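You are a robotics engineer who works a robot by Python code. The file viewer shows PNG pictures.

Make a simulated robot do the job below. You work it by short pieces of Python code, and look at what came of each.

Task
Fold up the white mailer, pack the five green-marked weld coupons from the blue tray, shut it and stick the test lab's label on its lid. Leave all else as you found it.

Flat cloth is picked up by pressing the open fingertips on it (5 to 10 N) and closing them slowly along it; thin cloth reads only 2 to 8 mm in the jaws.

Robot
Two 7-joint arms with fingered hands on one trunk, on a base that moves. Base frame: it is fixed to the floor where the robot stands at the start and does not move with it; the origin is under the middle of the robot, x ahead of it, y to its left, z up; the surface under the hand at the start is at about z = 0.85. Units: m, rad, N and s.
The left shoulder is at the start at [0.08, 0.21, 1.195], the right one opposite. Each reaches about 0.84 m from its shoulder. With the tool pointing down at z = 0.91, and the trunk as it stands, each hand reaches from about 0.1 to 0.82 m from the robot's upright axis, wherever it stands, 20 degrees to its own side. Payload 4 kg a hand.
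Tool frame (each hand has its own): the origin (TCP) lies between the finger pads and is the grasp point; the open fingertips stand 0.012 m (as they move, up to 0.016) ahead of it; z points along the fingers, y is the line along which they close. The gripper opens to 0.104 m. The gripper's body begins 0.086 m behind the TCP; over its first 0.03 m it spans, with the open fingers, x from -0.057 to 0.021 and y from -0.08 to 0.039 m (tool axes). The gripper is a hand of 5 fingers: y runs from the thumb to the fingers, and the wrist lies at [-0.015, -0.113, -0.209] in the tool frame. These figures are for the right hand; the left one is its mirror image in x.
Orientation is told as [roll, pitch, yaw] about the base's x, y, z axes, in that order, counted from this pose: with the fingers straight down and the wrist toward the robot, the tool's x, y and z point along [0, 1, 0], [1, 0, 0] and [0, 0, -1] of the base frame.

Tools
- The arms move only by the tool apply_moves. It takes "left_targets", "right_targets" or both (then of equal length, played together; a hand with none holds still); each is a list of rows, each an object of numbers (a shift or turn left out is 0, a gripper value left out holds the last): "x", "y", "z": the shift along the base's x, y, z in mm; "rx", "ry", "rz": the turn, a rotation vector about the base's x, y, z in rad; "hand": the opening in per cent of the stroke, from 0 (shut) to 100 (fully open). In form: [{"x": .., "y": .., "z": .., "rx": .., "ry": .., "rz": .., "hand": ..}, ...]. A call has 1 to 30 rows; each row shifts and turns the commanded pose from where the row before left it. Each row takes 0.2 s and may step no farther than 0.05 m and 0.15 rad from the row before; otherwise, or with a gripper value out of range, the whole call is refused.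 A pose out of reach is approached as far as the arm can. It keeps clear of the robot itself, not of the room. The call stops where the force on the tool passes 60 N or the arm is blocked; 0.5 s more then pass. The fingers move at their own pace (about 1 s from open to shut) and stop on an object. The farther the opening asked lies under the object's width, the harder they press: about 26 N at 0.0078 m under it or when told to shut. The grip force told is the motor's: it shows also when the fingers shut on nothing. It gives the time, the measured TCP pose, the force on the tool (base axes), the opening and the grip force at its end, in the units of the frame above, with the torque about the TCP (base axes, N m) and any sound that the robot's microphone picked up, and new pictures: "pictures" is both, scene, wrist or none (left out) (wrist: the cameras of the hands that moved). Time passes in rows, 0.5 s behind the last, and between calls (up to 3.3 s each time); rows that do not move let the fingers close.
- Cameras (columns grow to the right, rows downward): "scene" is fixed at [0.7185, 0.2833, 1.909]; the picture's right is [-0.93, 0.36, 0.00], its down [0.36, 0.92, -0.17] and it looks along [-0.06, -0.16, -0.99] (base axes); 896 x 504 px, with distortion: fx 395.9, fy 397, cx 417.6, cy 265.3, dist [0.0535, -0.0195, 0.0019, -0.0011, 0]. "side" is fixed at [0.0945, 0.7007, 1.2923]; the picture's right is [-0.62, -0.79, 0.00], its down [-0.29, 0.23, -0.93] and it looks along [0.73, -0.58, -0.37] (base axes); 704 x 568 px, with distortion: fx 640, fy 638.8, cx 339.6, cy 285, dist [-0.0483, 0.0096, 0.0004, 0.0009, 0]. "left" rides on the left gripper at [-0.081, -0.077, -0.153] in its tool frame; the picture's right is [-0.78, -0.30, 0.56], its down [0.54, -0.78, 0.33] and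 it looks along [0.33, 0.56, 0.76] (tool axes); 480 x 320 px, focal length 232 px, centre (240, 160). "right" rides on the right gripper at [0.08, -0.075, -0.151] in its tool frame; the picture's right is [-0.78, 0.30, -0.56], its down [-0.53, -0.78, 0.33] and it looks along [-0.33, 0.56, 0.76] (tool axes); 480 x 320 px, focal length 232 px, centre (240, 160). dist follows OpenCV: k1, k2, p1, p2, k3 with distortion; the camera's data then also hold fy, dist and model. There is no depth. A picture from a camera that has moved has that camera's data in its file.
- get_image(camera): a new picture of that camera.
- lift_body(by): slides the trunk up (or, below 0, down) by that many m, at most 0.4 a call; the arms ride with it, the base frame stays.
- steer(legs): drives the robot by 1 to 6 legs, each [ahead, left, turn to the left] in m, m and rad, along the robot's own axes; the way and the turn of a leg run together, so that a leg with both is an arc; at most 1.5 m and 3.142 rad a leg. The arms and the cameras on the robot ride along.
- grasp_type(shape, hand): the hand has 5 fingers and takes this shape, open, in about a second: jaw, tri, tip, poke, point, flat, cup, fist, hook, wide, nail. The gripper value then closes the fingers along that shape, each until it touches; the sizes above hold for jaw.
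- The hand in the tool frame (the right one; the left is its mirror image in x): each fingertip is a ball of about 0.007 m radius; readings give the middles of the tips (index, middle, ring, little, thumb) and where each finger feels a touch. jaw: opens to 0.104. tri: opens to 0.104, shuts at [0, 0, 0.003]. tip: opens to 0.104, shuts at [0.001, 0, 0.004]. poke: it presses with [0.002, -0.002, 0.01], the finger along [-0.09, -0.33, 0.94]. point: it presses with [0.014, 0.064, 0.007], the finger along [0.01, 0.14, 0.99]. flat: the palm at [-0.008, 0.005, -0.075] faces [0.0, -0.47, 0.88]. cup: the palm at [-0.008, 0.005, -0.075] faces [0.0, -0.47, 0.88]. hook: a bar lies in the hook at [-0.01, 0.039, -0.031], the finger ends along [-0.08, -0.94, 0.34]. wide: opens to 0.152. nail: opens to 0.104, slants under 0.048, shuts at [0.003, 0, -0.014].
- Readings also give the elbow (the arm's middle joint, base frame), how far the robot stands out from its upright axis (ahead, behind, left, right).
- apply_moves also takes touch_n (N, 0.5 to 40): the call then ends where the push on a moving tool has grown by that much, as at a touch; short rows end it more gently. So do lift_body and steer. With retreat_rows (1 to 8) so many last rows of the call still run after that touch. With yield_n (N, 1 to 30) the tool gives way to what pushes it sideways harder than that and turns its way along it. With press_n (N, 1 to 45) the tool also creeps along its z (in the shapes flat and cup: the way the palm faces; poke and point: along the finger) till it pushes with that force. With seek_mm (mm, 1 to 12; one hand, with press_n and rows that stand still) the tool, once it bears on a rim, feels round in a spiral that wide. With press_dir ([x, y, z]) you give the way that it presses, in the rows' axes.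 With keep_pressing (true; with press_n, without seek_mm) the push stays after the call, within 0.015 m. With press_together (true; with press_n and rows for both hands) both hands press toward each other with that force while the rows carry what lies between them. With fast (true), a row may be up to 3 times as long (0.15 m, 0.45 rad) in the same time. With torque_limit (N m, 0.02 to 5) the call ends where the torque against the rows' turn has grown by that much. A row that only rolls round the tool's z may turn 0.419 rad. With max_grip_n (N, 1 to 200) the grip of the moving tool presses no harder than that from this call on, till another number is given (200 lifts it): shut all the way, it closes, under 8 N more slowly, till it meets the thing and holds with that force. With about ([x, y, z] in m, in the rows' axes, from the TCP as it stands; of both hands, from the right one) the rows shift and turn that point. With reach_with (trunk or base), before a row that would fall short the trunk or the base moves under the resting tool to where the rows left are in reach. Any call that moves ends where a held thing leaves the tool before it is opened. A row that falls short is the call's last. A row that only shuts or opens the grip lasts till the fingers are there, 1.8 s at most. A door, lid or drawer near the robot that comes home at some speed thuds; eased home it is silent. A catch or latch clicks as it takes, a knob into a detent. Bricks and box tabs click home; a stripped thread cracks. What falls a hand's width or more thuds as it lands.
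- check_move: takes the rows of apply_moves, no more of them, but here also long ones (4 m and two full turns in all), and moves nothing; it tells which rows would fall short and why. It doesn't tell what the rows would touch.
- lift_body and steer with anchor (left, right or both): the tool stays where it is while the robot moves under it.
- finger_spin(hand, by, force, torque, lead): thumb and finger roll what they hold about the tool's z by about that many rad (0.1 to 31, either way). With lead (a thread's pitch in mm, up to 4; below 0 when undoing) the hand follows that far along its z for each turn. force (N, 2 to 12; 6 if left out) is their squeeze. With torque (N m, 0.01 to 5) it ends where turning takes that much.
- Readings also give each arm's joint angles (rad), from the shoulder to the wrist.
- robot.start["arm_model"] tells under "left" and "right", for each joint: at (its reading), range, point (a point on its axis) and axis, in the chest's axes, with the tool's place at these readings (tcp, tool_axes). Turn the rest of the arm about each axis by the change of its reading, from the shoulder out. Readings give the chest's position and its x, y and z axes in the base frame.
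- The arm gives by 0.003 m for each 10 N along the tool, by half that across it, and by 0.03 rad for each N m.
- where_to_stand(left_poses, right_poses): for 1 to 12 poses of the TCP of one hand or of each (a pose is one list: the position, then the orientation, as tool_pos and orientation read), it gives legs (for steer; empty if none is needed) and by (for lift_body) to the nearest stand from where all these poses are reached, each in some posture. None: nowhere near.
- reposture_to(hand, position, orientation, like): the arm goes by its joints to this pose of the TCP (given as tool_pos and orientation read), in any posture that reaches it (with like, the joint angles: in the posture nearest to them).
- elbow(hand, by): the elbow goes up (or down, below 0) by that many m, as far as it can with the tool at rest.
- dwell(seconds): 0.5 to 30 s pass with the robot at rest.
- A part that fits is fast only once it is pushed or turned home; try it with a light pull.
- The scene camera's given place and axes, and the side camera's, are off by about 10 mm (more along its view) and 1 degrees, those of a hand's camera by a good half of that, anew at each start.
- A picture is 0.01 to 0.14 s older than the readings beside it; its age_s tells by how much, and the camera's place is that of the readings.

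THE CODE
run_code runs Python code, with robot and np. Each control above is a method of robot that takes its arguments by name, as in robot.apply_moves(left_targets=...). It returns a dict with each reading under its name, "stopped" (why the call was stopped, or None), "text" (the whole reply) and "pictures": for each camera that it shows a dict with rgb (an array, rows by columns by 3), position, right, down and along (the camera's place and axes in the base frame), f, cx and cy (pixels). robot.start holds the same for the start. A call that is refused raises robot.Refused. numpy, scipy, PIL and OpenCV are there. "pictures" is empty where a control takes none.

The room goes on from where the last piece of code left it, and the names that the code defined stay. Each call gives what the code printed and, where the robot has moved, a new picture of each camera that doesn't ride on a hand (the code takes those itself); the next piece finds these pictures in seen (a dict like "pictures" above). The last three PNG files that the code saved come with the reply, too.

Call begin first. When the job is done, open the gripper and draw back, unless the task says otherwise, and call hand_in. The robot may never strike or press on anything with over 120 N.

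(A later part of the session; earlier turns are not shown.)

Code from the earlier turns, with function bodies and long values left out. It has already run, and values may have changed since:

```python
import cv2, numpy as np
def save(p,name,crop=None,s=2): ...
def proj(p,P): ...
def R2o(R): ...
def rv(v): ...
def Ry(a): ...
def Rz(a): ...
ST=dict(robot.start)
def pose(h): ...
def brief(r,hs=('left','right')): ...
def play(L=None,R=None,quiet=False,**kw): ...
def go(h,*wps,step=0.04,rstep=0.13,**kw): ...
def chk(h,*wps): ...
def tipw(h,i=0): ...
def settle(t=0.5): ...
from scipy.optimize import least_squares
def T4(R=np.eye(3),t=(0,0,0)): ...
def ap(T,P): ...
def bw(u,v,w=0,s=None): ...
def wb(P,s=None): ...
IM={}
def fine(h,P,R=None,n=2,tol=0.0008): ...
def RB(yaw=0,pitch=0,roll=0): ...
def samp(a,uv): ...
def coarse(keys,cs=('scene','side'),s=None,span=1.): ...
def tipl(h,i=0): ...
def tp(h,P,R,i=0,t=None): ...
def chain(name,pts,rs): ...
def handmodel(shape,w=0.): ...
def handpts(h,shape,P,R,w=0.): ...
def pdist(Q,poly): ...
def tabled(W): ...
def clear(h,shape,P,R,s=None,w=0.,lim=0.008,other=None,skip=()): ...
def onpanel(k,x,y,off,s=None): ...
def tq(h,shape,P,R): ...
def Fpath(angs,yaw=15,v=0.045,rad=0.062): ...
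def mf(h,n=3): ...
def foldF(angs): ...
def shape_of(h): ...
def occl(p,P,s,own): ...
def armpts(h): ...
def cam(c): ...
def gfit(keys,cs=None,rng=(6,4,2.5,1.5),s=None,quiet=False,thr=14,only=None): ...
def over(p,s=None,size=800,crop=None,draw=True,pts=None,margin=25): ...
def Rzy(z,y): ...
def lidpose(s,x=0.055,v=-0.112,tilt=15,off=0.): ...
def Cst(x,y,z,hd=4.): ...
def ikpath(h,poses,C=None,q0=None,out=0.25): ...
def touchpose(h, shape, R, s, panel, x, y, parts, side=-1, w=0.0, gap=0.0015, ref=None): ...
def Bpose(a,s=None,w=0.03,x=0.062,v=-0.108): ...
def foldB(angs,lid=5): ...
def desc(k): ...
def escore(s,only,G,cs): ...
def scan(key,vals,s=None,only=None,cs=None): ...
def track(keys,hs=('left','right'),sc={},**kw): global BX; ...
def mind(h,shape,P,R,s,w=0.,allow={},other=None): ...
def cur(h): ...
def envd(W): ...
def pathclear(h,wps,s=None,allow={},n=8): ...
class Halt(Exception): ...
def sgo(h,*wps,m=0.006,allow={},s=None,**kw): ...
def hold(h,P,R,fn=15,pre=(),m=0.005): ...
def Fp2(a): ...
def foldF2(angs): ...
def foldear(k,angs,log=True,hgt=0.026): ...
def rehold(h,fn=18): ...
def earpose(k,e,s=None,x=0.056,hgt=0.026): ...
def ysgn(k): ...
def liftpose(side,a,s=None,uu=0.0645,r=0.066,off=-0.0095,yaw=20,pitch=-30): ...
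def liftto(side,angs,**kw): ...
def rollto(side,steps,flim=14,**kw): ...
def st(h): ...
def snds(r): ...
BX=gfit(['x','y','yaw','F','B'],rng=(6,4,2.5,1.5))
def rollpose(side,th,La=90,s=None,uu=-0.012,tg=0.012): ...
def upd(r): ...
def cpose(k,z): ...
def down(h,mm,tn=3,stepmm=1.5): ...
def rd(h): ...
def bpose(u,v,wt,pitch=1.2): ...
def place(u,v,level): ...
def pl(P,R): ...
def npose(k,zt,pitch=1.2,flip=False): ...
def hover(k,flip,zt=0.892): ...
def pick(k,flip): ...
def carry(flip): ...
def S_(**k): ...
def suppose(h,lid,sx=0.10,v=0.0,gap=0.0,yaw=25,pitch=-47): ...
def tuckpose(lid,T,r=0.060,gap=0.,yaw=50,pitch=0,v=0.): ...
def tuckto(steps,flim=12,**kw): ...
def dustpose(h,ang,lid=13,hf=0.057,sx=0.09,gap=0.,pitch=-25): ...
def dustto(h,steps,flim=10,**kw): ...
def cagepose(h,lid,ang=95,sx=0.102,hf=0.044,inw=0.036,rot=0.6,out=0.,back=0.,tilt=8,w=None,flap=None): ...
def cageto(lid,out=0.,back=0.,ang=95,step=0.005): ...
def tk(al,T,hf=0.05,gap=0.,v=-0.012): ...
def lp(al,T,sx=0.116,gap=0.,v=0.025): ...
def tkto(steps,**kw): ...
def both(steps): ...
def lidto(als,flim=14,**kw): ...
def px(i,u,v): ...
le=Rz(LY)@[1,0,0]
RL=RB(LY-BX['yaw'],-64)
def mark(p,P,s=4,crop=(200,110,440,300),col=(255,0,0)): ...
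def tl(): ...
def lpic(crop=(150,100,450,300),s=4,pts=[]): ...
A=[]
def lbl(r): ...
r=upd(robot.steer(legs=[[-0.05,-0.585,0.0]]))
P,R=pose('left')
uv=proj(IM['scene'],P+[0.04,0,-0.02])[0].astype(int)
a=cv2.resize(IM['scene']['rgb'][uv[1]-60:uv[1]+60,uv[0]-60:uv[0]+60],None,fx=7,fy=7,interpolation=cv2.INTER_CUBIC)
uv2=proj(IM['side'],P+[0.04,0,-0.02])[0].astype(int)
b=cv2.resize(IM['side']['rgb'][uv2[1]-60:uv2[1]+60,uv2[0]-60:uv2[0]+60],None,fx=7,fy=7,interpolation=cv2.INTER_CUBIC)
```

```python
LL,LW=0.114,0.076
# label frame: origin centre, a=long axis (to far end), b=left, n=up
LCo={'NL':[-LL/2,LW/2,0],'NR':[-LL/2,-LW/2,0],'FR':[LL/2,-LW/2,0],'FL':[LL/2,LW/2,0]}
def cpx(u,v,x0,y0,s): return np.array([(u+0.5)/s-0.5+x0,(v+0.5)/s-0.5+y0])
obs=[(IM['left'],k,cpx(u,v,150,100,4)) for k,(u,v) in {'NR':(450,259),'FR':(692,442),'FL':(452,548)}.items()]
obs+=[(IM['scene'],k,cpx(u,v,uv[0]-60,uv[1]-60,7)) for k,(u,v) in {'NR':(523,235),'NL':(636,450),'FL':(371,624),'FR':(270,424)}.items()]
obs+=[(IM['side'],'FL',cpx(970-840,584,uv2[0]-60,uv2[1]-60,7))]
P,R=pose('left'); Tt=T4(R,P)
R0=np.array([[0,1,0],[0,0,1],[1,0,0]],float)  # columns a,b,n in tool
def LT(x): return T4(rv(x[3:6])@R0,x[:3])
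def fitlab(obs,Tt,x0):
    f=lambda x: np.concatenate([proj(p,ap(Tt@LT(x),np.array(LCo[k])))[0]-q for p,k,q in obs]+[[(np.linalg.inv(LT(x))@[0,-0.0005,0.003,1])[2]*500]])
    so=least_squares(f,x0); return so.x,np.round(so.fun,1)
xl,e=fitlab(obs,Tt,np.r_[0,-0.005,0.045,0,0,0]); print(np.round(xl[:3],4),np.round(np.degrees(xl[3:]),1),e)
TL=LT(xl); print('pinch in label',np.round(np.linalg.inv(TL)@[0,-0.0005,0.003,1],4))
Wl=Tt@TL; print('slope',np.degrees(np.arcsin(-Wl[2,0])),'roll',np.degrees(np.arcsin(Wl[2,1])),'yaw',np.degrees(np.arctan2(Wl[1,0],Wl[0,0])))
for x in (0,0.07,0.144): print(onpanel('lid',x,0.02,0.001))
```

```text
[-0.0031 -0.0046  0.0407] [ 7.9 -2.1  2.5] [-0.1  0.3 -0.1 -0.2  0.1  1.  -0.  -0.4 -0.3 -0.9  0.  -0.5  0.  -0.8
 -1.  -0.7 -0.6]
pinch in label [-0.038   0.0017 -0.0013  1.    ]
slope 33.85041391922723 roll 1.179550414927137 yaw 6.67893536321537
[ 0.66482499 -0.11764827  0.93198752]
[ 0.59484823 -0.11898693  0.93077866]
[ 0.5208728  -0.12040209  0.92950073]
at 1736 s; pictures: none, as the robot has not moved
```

```python
ZL=0.9340  # lid top near the hinge
def labW(slope,dz=0,du=0,dv=0,dyaw=0):
    Rl=Rz(BX['yaw']+dyaw)@Ry(slope); far=bw(0.057+du,-0.020+dv); far[2]=ZL+dz
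    return T4(Rl,far-Rl@[LL/2,0,0])
def toolfor(W): T=W@np.linalg.inv(TL); return T[:3,3],T[:3,:3]
_hm=handmodel
def handmodel(shape,w=0.): return _hm('jaw' if shape=='tri' else shape,w)
P1,R1=toolfor(labW(32,0.025)); print(P1,np.degrees(R2o(R1)))
try:
    sgo('left',([0.58,-0.06,1.07],R1),(P1+[0,0,0.03],R1),(P1,R1),step=0.02,rstep=0.05)
    fine('left',P1,R1); lbl(ST)
except Halt: pass
RR=RB(65,-10)
PR=tq('right','point',bw(0.046,-0.02,0.093+0.003),RR)[0]
print(chk('right',([0.50,-0.45,1.08],RB(45,-20)),(PR+[0.02,-0.05,0.08],RR),(PR,RR)))
IM['left']=cam('left'); IM['scene']=cam('scene'); IM['side']=cam('side')
def labnow(): P,R=pose('left'); return T4(R,P)@TL
def labpts(W): return ap(W,np.array([LCo[k] for k in ('NL','NR','FR','FL')],float))
def zoom(c,ctr,half,s,sets):
    p=IM[c]; uv=proj(p,ctr)[0].astype(int); x0,y0=max(uv[0]-half,0),max(uv[1]-half,0)
    a=np.zeros((2*half,2*half,3),np.uint8); t=p['rgb'][y0:y0+2*half,x0:x0+2*half]; a[:t.shape[0],:t.shape[1]]=t
    a=cv2.resize(a,None,fx=s,fy=s,interpolation=cv2.INTER_CUBIC)
    for pts,col in sets:
        for q in proj(p,np.array(pts)): cv2.circle(a,(int((q[0]-x0+0.5)*s),int((q[1]-y0+0.5)*s)),3,col,-1)
    return a
def lidc(): return [onpanel('lid',x,y,-0.0012) for x in (0,0.144) for y in (-0.105,0.105)]
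def lview(new=True,W=None,hs=('left',)):
    if new:
        for c in ('scene','side')+hs: IM[c]=cam(c)
    sets=[(labpts(labW(0,-0.0005)),(0,200,0)),(lidc(),(0,0,255))]+([(labpts(W),(255,0,0))] if W is not None else [])
    c=bw(0,-0.01,0.095)
    save(np.hstack([zoom('scene',c,60,7,sets),zoom('side',c,105,4,sets)]),'a.png',None,1)
    save(np.hstack([zoom(h,c,120,3.5,sets) for h in hs]),'b.png',None,1)
lview(False,labnow())
```

```text
[ 0.56596718 -0.1579248   1.00993175] [ -3.05942762 -65.81860897   6.95102964]
left ok (0.0616, 'F:thumb', 2, 1.0) elbow [ 0.04 -0.07  0.97] [-0.562, 0.033, 0.194, 1.564, -2.096, -0.421, 2.061]
None [[-0.0086, -0.0013, 0.0035], [0.0092, -0.0002, 0.0017], None, None, [0.0, -0.0011, 0.0027]] 7.7 [0.5646, -0.1559, 1.0101] [0.0401, -0.0742, 0.9638] [-0.56, 0.024, 0.194, 1.567, -2.105, -0.426, 2.084] [-0.0125, -0.2909, 0.075]
every row is in reach
right fingertips at the last pose, as now bent (base frame): [[0.64, -0.157, 0.946], [0.629, -0.238, 0.99], [0.641, -0.248, 0.995], [0.652, -0.254, 0.999], [0.621, -0.189, 0.967]]
at 1743 s; pictures: scene, side, a.png, b.png
```

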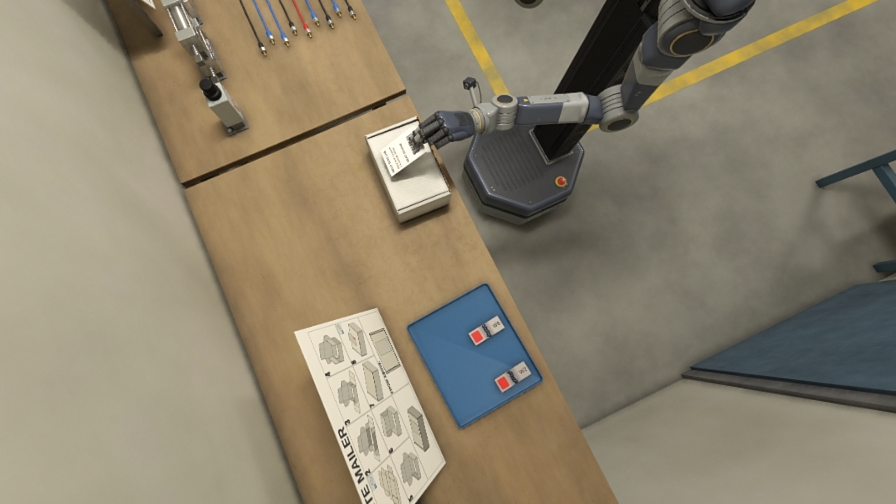

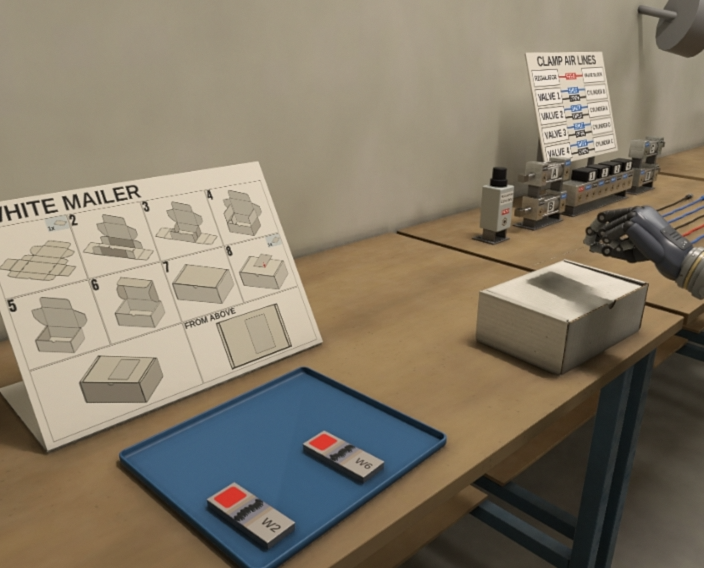

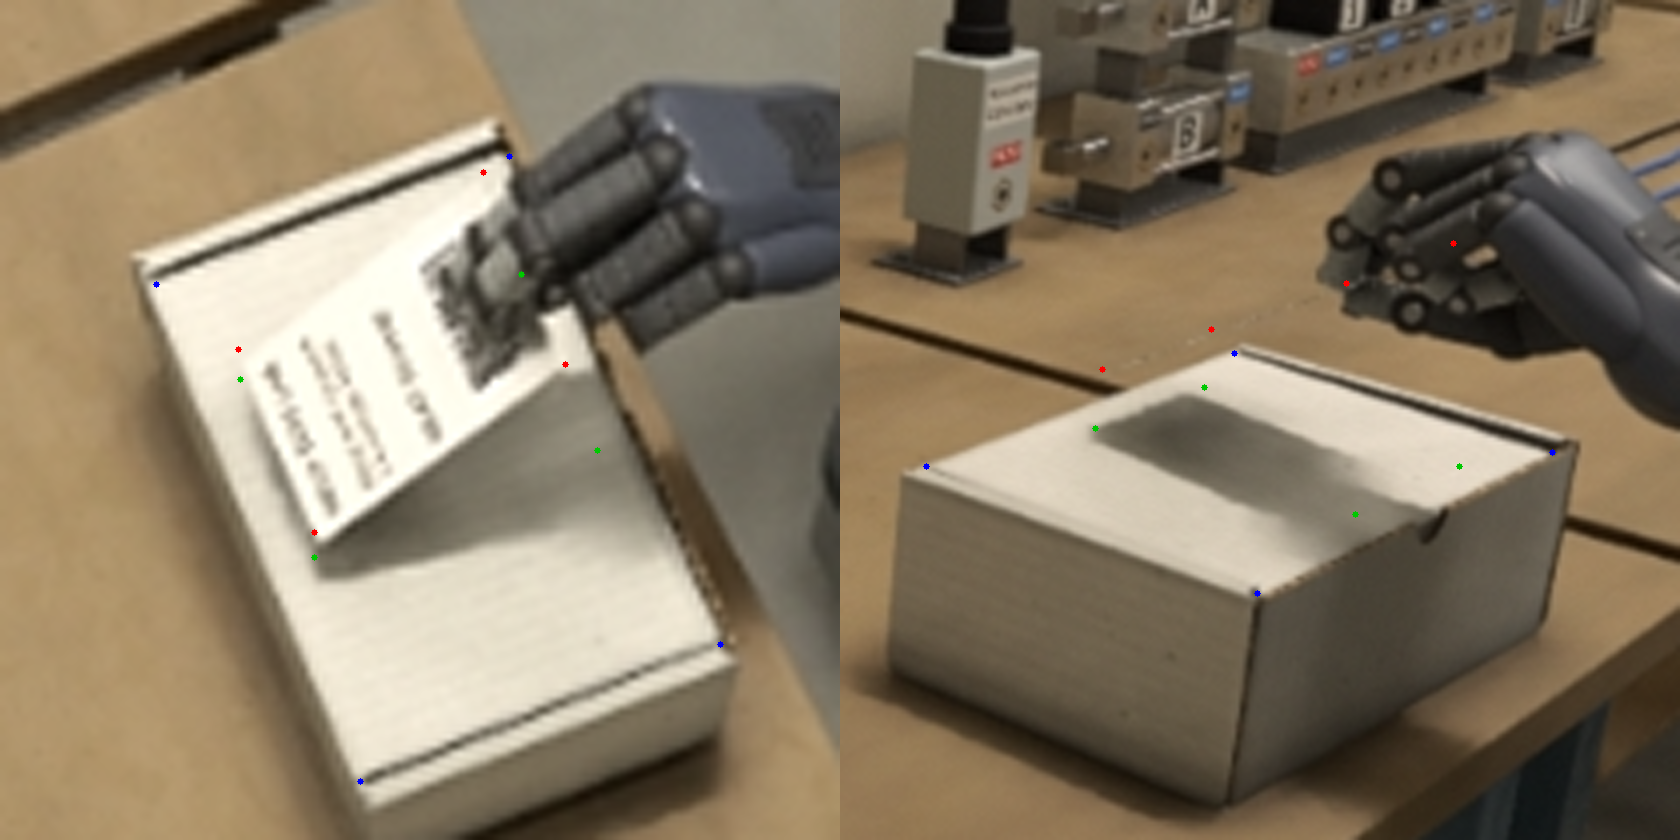

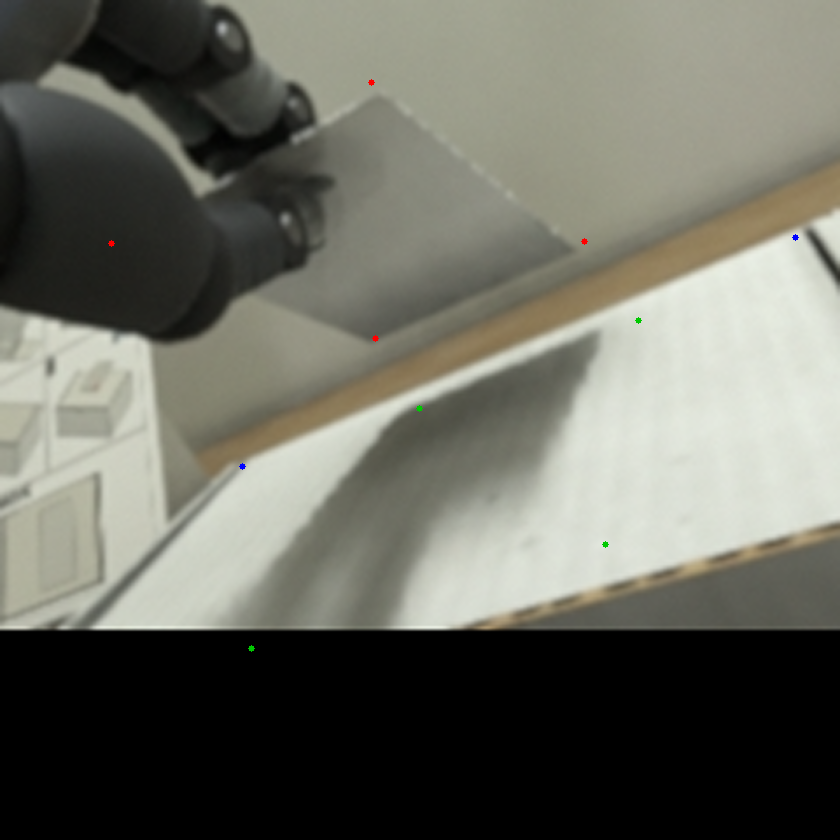

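```python
def zp(c,u,v,half,s,ctr=None):
    uv=proj(IM[c],bw(0,-0.01,0.095) if ctr is None else ctr)[0].astype(int); return cpx(u,v,max(uv[0]-half,0),max(uv[1]-half,0),s)
obs=[(IM['left'],k,zp('left',u,v,120,3.5)) for k,(u,v) in {'NR':(380,92),'FR':(578,251),'FL':(370,343)}.items()]
obs+=[(IM['scene'],k,zp('scene',u,v,60,7)) for k,(u,v) in {'NL':(569,373),'FL':(317,549)}.items()]
P,R=pose('left'); Tt=T4(R,P)
xl,e=fitlab(obs,Tt,xl); print(np.round(xl[:3],4),np.round(np.degrees(xl[3:]),1),e)
TL=LT(xl); print('pinch in label',np.round(np.linalg.inv(TL)@[0,-0.0005,0.003,1],4))
Wl=Tt@TL; print('slope',np.degrees(np.arcsin(-Wl[2,0])),'roll',np.degrees(np.arcsin(Wl[2,1])),'yaw',np.degrees(np.arctan2(Wl[1,0],Wl[0,0])))
print(np.round([wb(q) for q in labpts(Wl)],4))
try:
    sgo('right',([0.50,-0.45,1.08],RB(45,-20)),(PR+[0.015,-0.06,0.05],RR))
except Halt: pass
lview(True,labnow(),hs=('left','right'))
```

```text
[-0.001  -0.0054  0.0432] [ 7.6 -0.5  2.5] [-0.1  0.3 -0.1 -0.3 -0.2  0.5 -0.8 -0.7 -0.2 -0.8 -0.3]
pinch in label [-4.05e-02  7.00e-04 -5.00e-04  1.00e+00]
slope 31.53249044365779 roll 0.26138349837127434 yaw 2.7544400531305686
[[-0.0403  0.0206  0.1677]
 [-0.0383 -0.0554  0.1673]
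 [ 0.0588 -0.0526  0.1077]
 [ 0.0569  0.0234  0.108 ]]
right ok (0.0547, 'lid:idxT', 1, 1.0) elbow [ 0.31 -0.48  1.07] [0.017, 0.944, -0.188, 0.894, 0.817, -1.321, -0.942]
at 1745 s; pictures: scene, side, a.png, b.png
```

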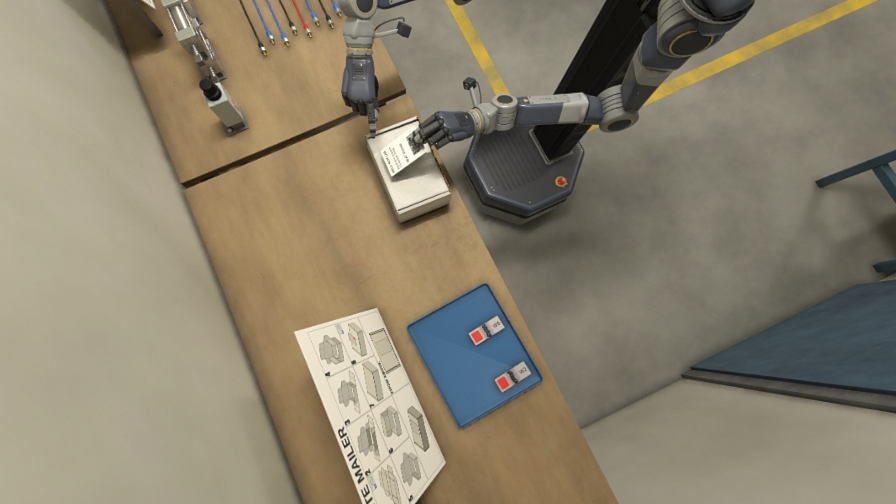

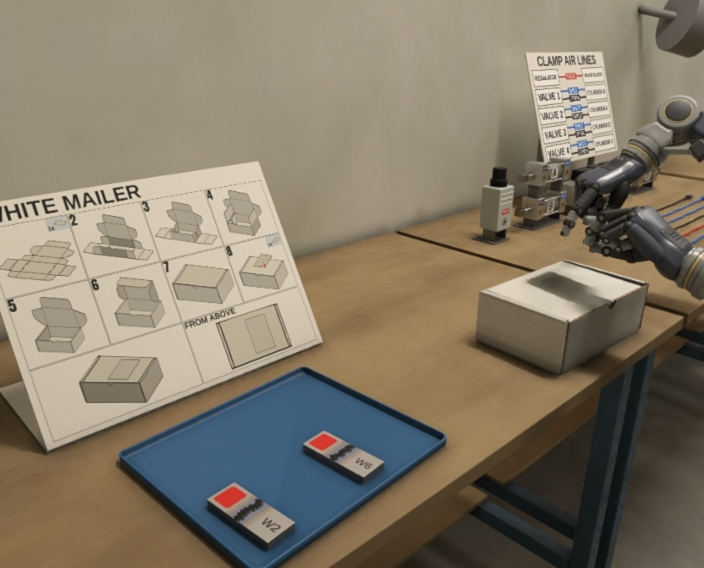

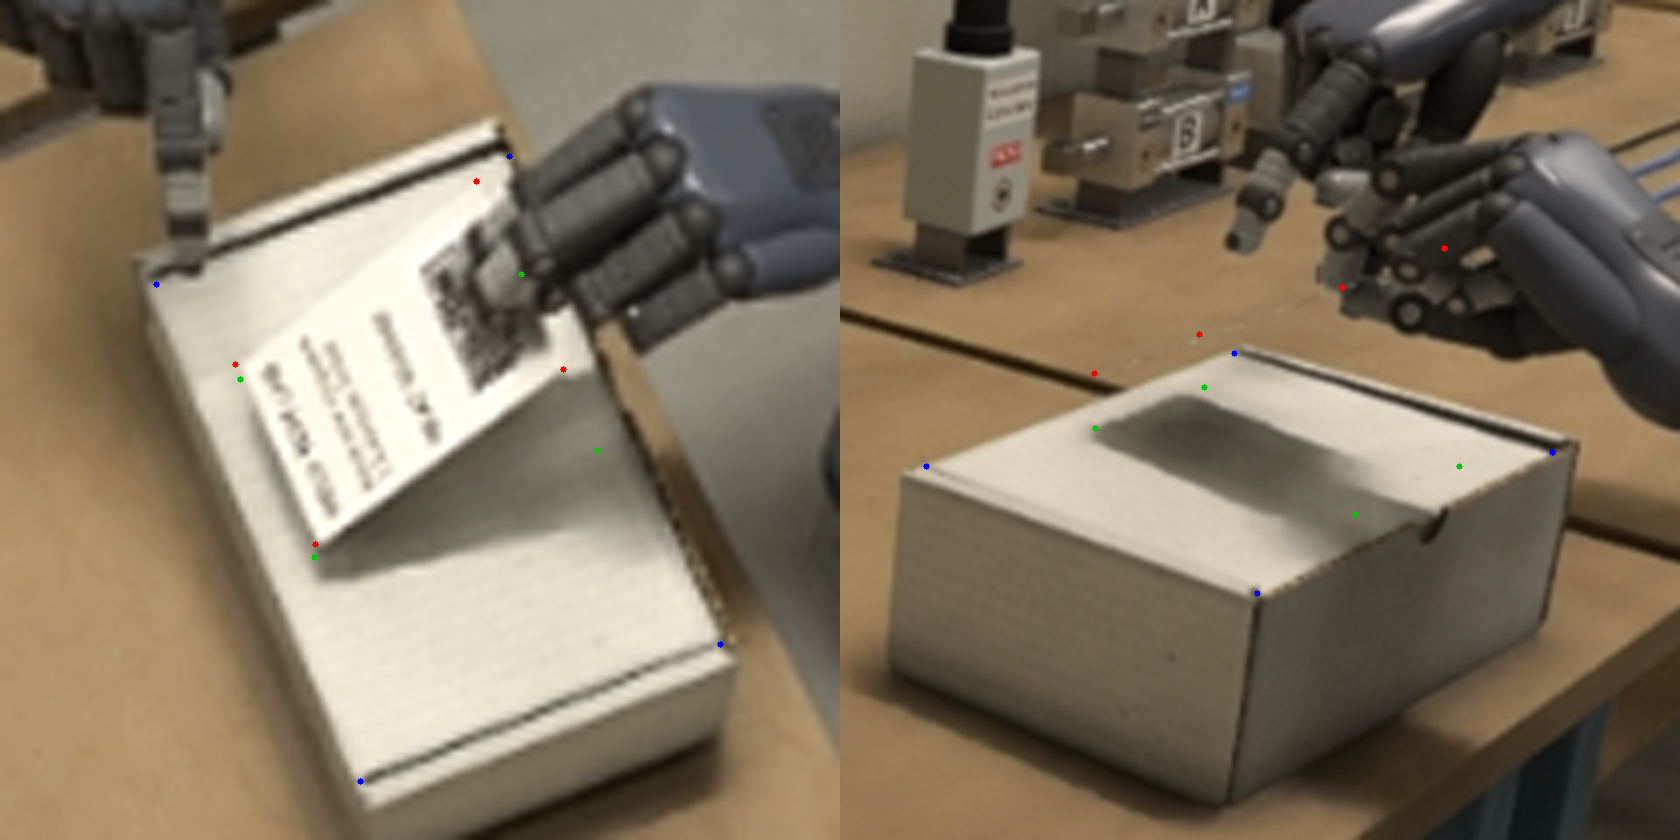

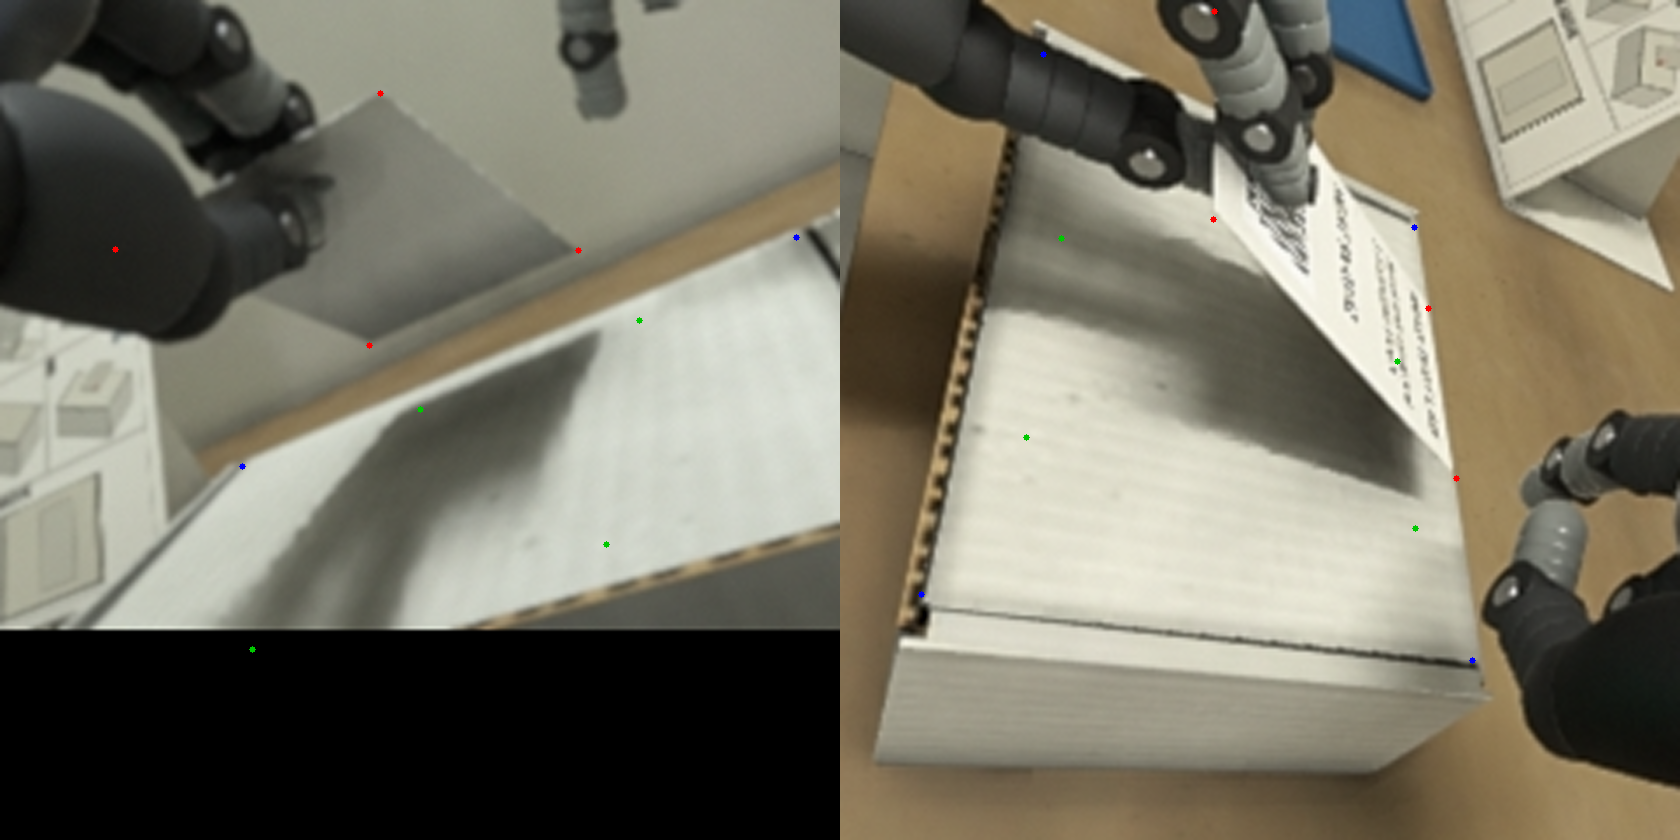

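```python
for sl in (26,22,19,16):
    Pq,Rq=toolfor(labW(sl,0,0,-0.001)); print(sl,np.round(Pq,3),np.round(np.degrees(R2o(Rq))),mind('left','jaw',Pq,Rq,BX),chk('left',(Pq,Rq))[:22])
P2,R2=toolfor(labW(22,0.004,0,-0.001))
try:
    sgo('left',(P2,R2),m=0.003,step=0.008,rstep=0.04)
    fine('left',P2,R2,n=1); lbl(ST)
except Halt: pass
print(np.round([wb(q) for q in labpts(labnow())],4))
lview(True,labnow(),hs=('left','right'))
```

```text
26 [ 0.559 -0.16   0.978] [ -7. -71.   9.] (np.float64(0.0259064007343814), 'F:thumb') every row is in reach

22 [ 0.556 -0.16   0.971] [ -9. -75.  11.] (np.float64(0.01705329218344477), 'F:thumb') every row is in reach

19 [ 0.555 -0.16   0.966] [-11. -78.  13.] (np.float64(0.010562039533835773), 'F:thumb') every row is in reach

16 [ 0.553 -0.16   0.961] [-16. -81.  18.] (np.float64(0.003973737991118087), 'F:thumb') every row is in reach

left ok (0.0207, 'F:thumb', 0, 1.0) elbow [ 0.04 -0.07  0.96] [-0.532, 0.019, 0.173, 1.33, -2.641, -0.7, 2.646]
None [[-0.0096, -0.0014, 0.0025], [0.0093, -0.0005, 0.0016], None, None, [-0.0006, -0.0013, 0.0036]] 7.9 [0.556, -0.1603, 0.9745] [0.036, -0.0735, 0.967] [-0.534, 0.024, 0.171, 1.319, -2.644, -0.712, 2.651] [-0.0126, -0.2909, 0.075]
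[[-0.0491  0.0167  0.1299]
 [-0.0491 -0.0593  0.1299]
 [ 0.0567 -0.0593  0.0874]
 [ 0.0567  0.0167  0.0874]]
at 1748 s; pictures: scene, side, a.png, b.png
```

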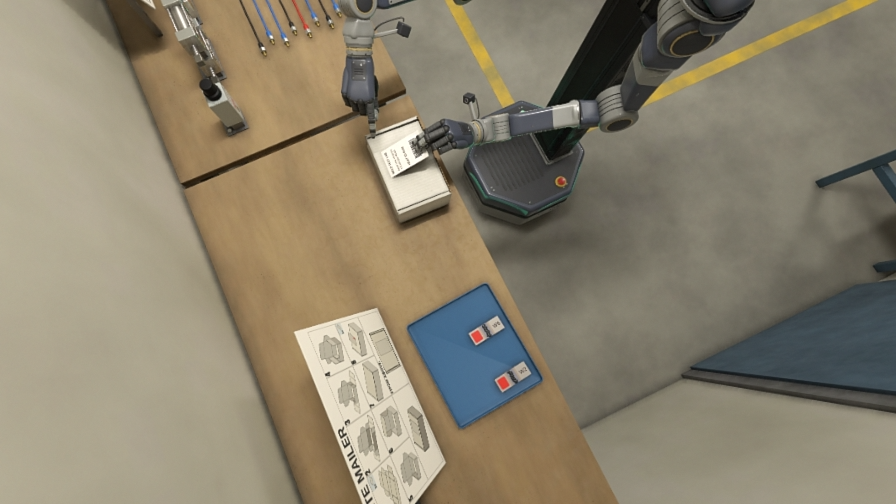

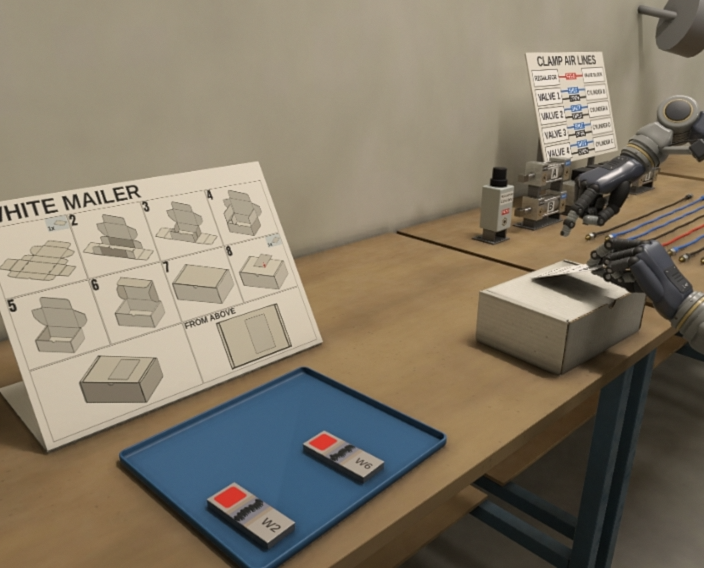

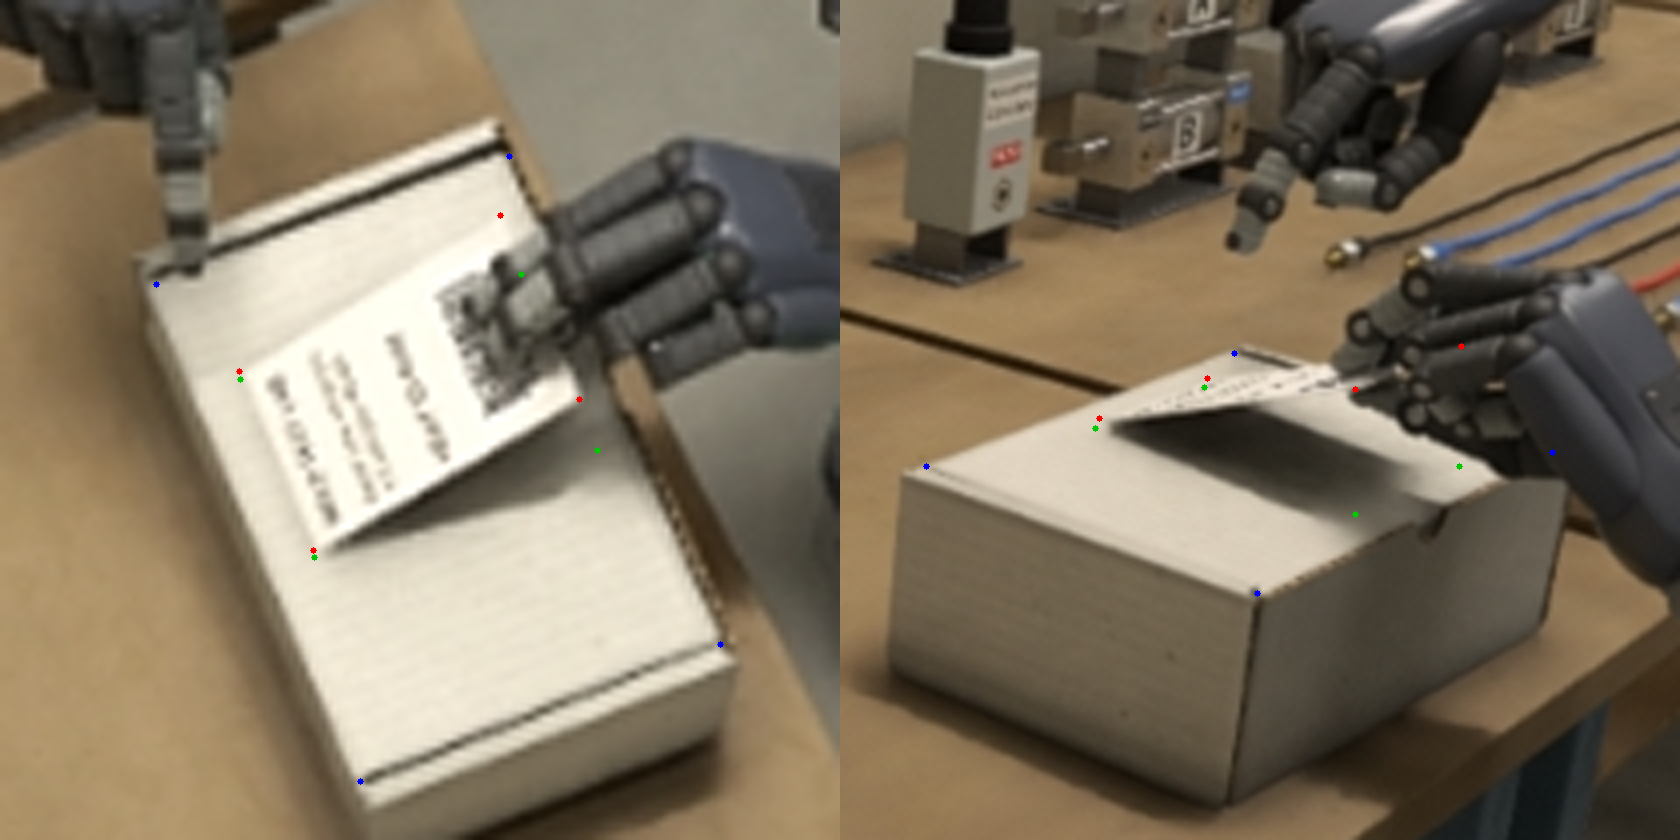

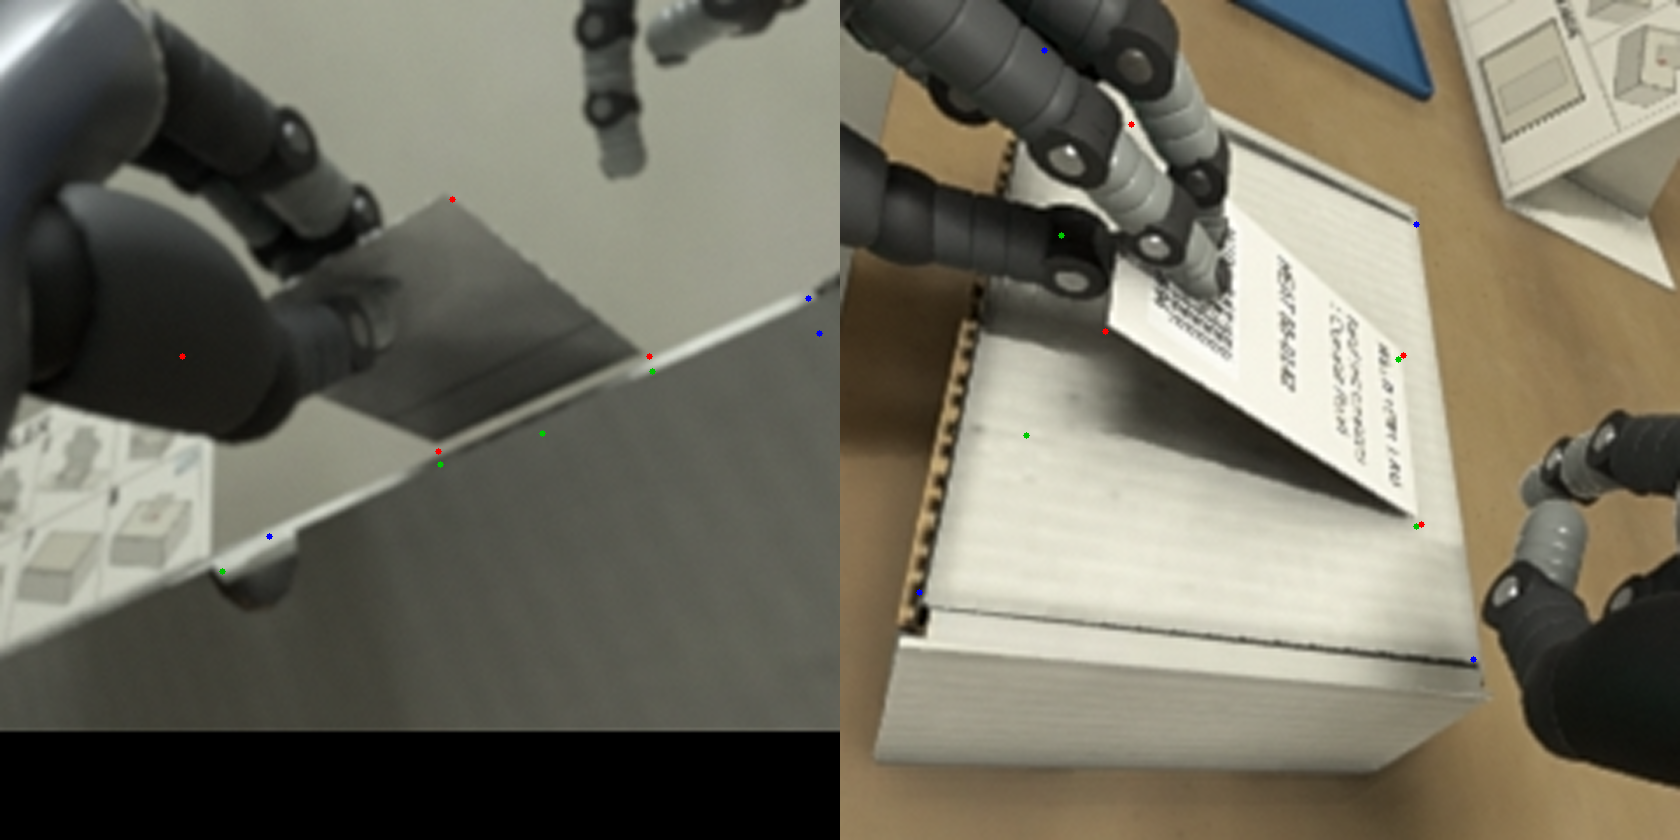

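```python
pin_t=np.array([0,-0.0005,0.003]); pin_l=ap(np.linalg.inv(TL),pin_t)[0]
def pinchpose(slope,Rh,dz=0): return ap(labW(slope,dz,0.001,-0.003),pin_l)[0]-Rh@pin_t,Rh
Pa,Ra=toolfor(labW(22,0.003,0.001,-0.003))
for sl in (22,19,17,15): print(sl,mind('left','jaw',*pinchpose(sl,Ra),BX))
r=go('left',(Pa,Ra),quiet=True,step=0.002)
r=go('left',pinchpose(22,Ra,-0.0005),pinchpose(19.5,Ra),pinchpose(17,Ra),step=0.002,touch_n=3)
settle(); lbl(ST)
Wn=labW(17,0,0.001,-0.003)
lview(True,Wn,hs=('left','right'))
```

```text
22 (np.float64(0.016711574023712622), 'F:thumb')
19 (np.float64(0.012761470465540995), 'F:thumb')
17 (np.float64(0.009846565850520815), 'F:thumb')
15 (np.float64(0.007029633539166656), 'F:thumb')
t=1750.9 stop=None
 l p=[0.5535, -0.1607, 0.9639] o=[-9.1, -75.5, 11.2] F=[0.2, -0.3, 0.4] w=0.0 g=7.9
  > left_touch: [[-0.0088, -0.0002, 0.0041], [0.0092, 0.0012, 0.0031], -, -, [-0.0007, 0.0002, 0.0016]]
  > left joints allow a turn about the tool's z of: [0.0, -5.411]
None [[-0.0087, -0.0007, 0.0045], [0.0096, 0.0014, 0.0032], None, None, [0.0002, -0.0004, 0.0014]] 7.7 [0.5535, -0.1607, 0.9639] [0.0382, -0.0723, 0.9678] [-0.532, 0.031, 0.166, 1.272, -2.662, -0.749, 2.674] [-0.0126, -0.2909, 0.075]
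at 1751 s; pictures: scene, side, a.png, b.png
```

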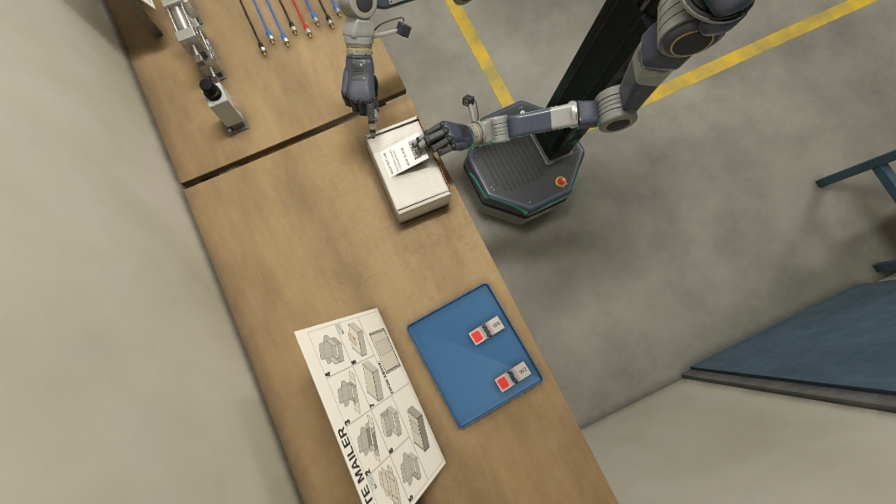

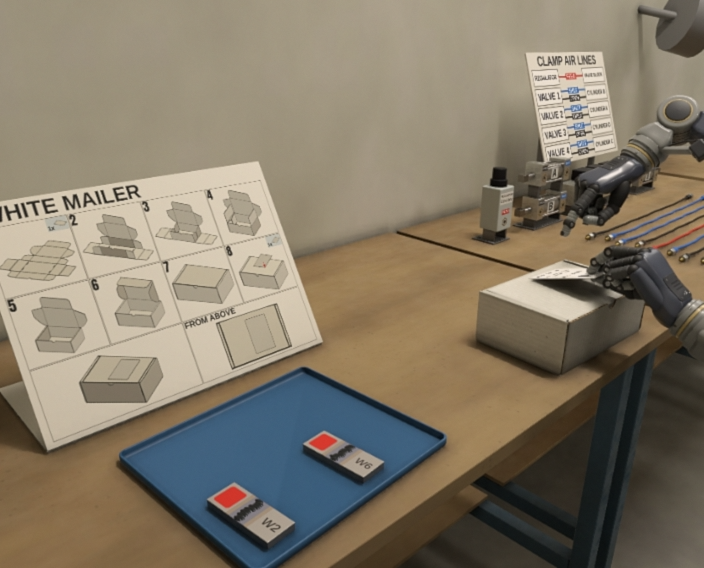

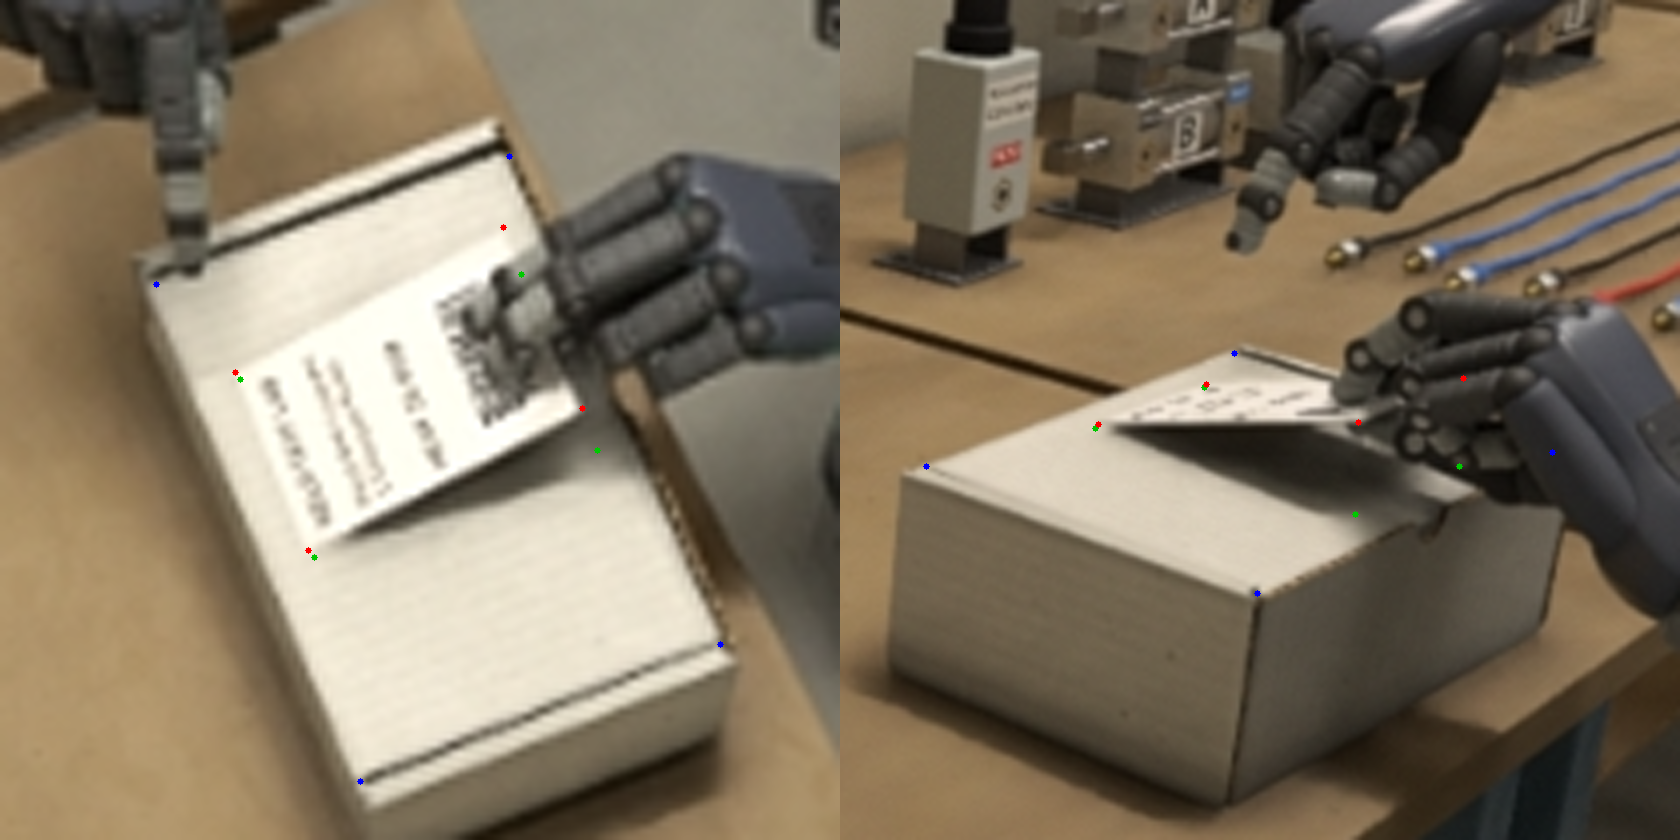

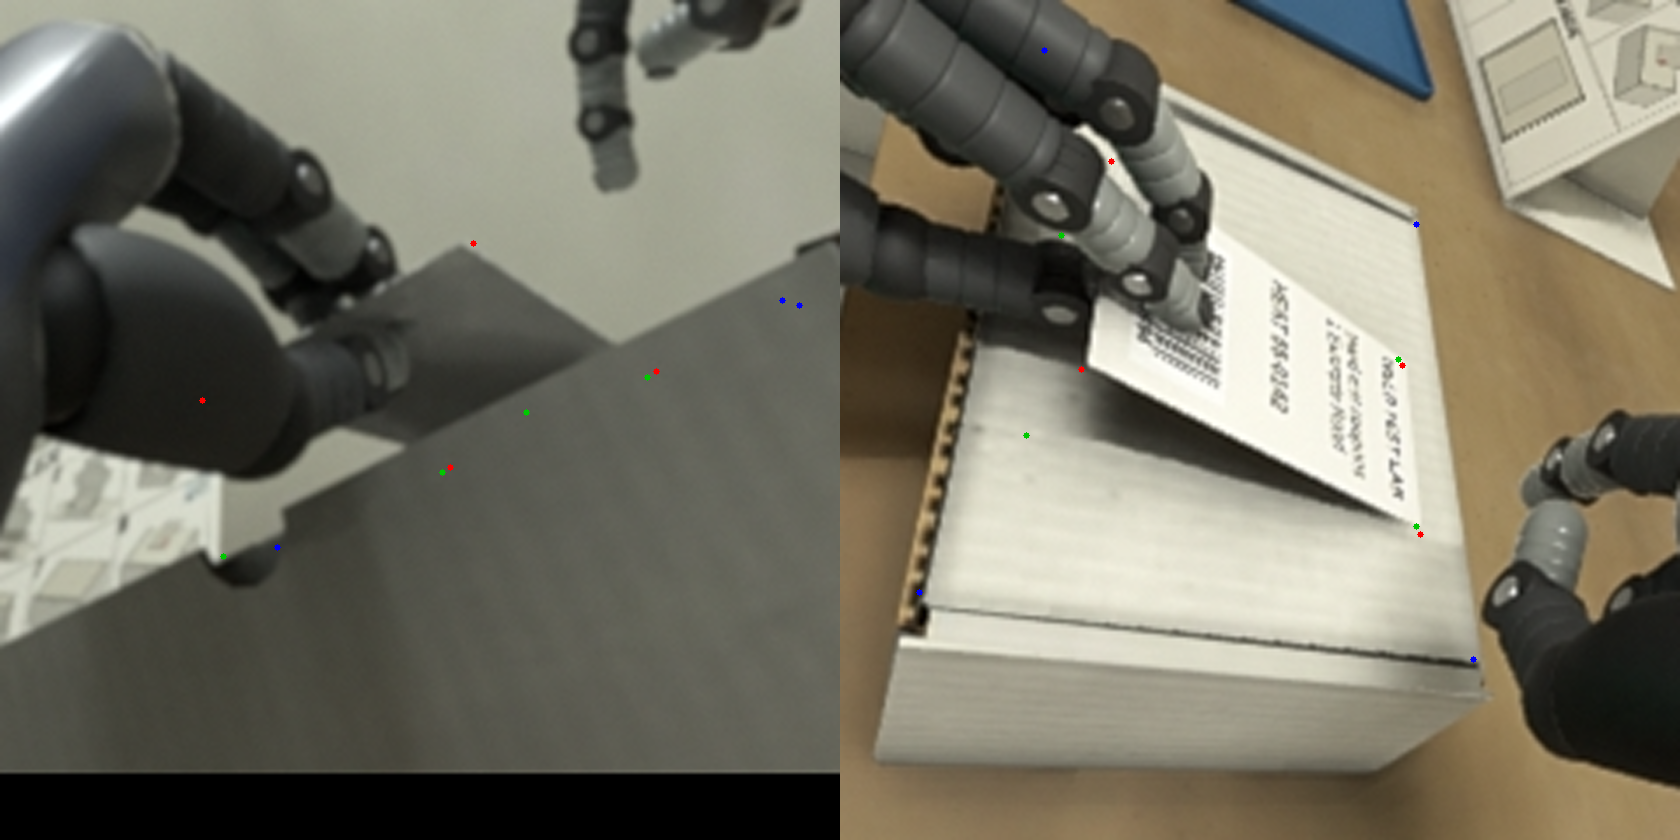

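```python
def rp(u,v,gap,R=RR):
    q=bw(u,v); q[2]=ZL-0.0175*(0.072-u)+0.007+gap
    return tq('right','point',q,R)
try:
    sgo('right',rp(0.046,-0.03,0.03),rp(0.046,-0.020,0.012),m=0.004,step=0.012)
    fine('right',*rp(0.046,-0.020,0.012),n=1)
    print(np.round(wb(tipw('right',0)),4))
    r=down('right',12,tn=1.5,stepmm=0.7); settle(0.6); brief(ST); print(r['stopped'],np.round(wb(tipw('right',0)),4))
except Halt: pass
lview(True,Wn,hs=('left','right'))
```

```text
right ok (0.0115, 'lid:idxT', 1, 1.0) elbow [ 0.3  -0.46  1.06] [-0.101, 0.902, -0.208, 0.831, 0.787, -1.168, -0.906]
[ 0.0461 -0.0208  0.1025]
t=1760.0 stop=None
 l p=[0.5534, -0.1606, 0.9639] o=[-9.2, -75.5, 11.2] F=[-0.5, 0.3, 0.6] w=0.0 g=8.0
 r p=[0.6277, -0.2222, 0.9342] o=[0.0, -10.1, 65.9] F=[1.1, -1.2, 0.9] w=0.0 g=0.0
  > left_mean force: [-0.46, 0.35, 0.07]
  > left_touch: [[-0.0093, 0.0002, 0.0032], [0.0086, 0.0012, 0.0034], -, -, [-0.0007, 0.0001, 0.0032]]
  > right_mean force: [0.21, -0.57, 1.43]
  > right_touch: [[0.0162, 0.0602, 0.0049], -, -, -, -]
stopped in row 18 (right hand): the force on the tool changed by as much as was asked; the commanded pose now lies on the row's line, as far along as the tool got [ 0.0481 -0.0222  0.0949]
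at 1760 s; pictures: scene, side, a.png, b.png
```

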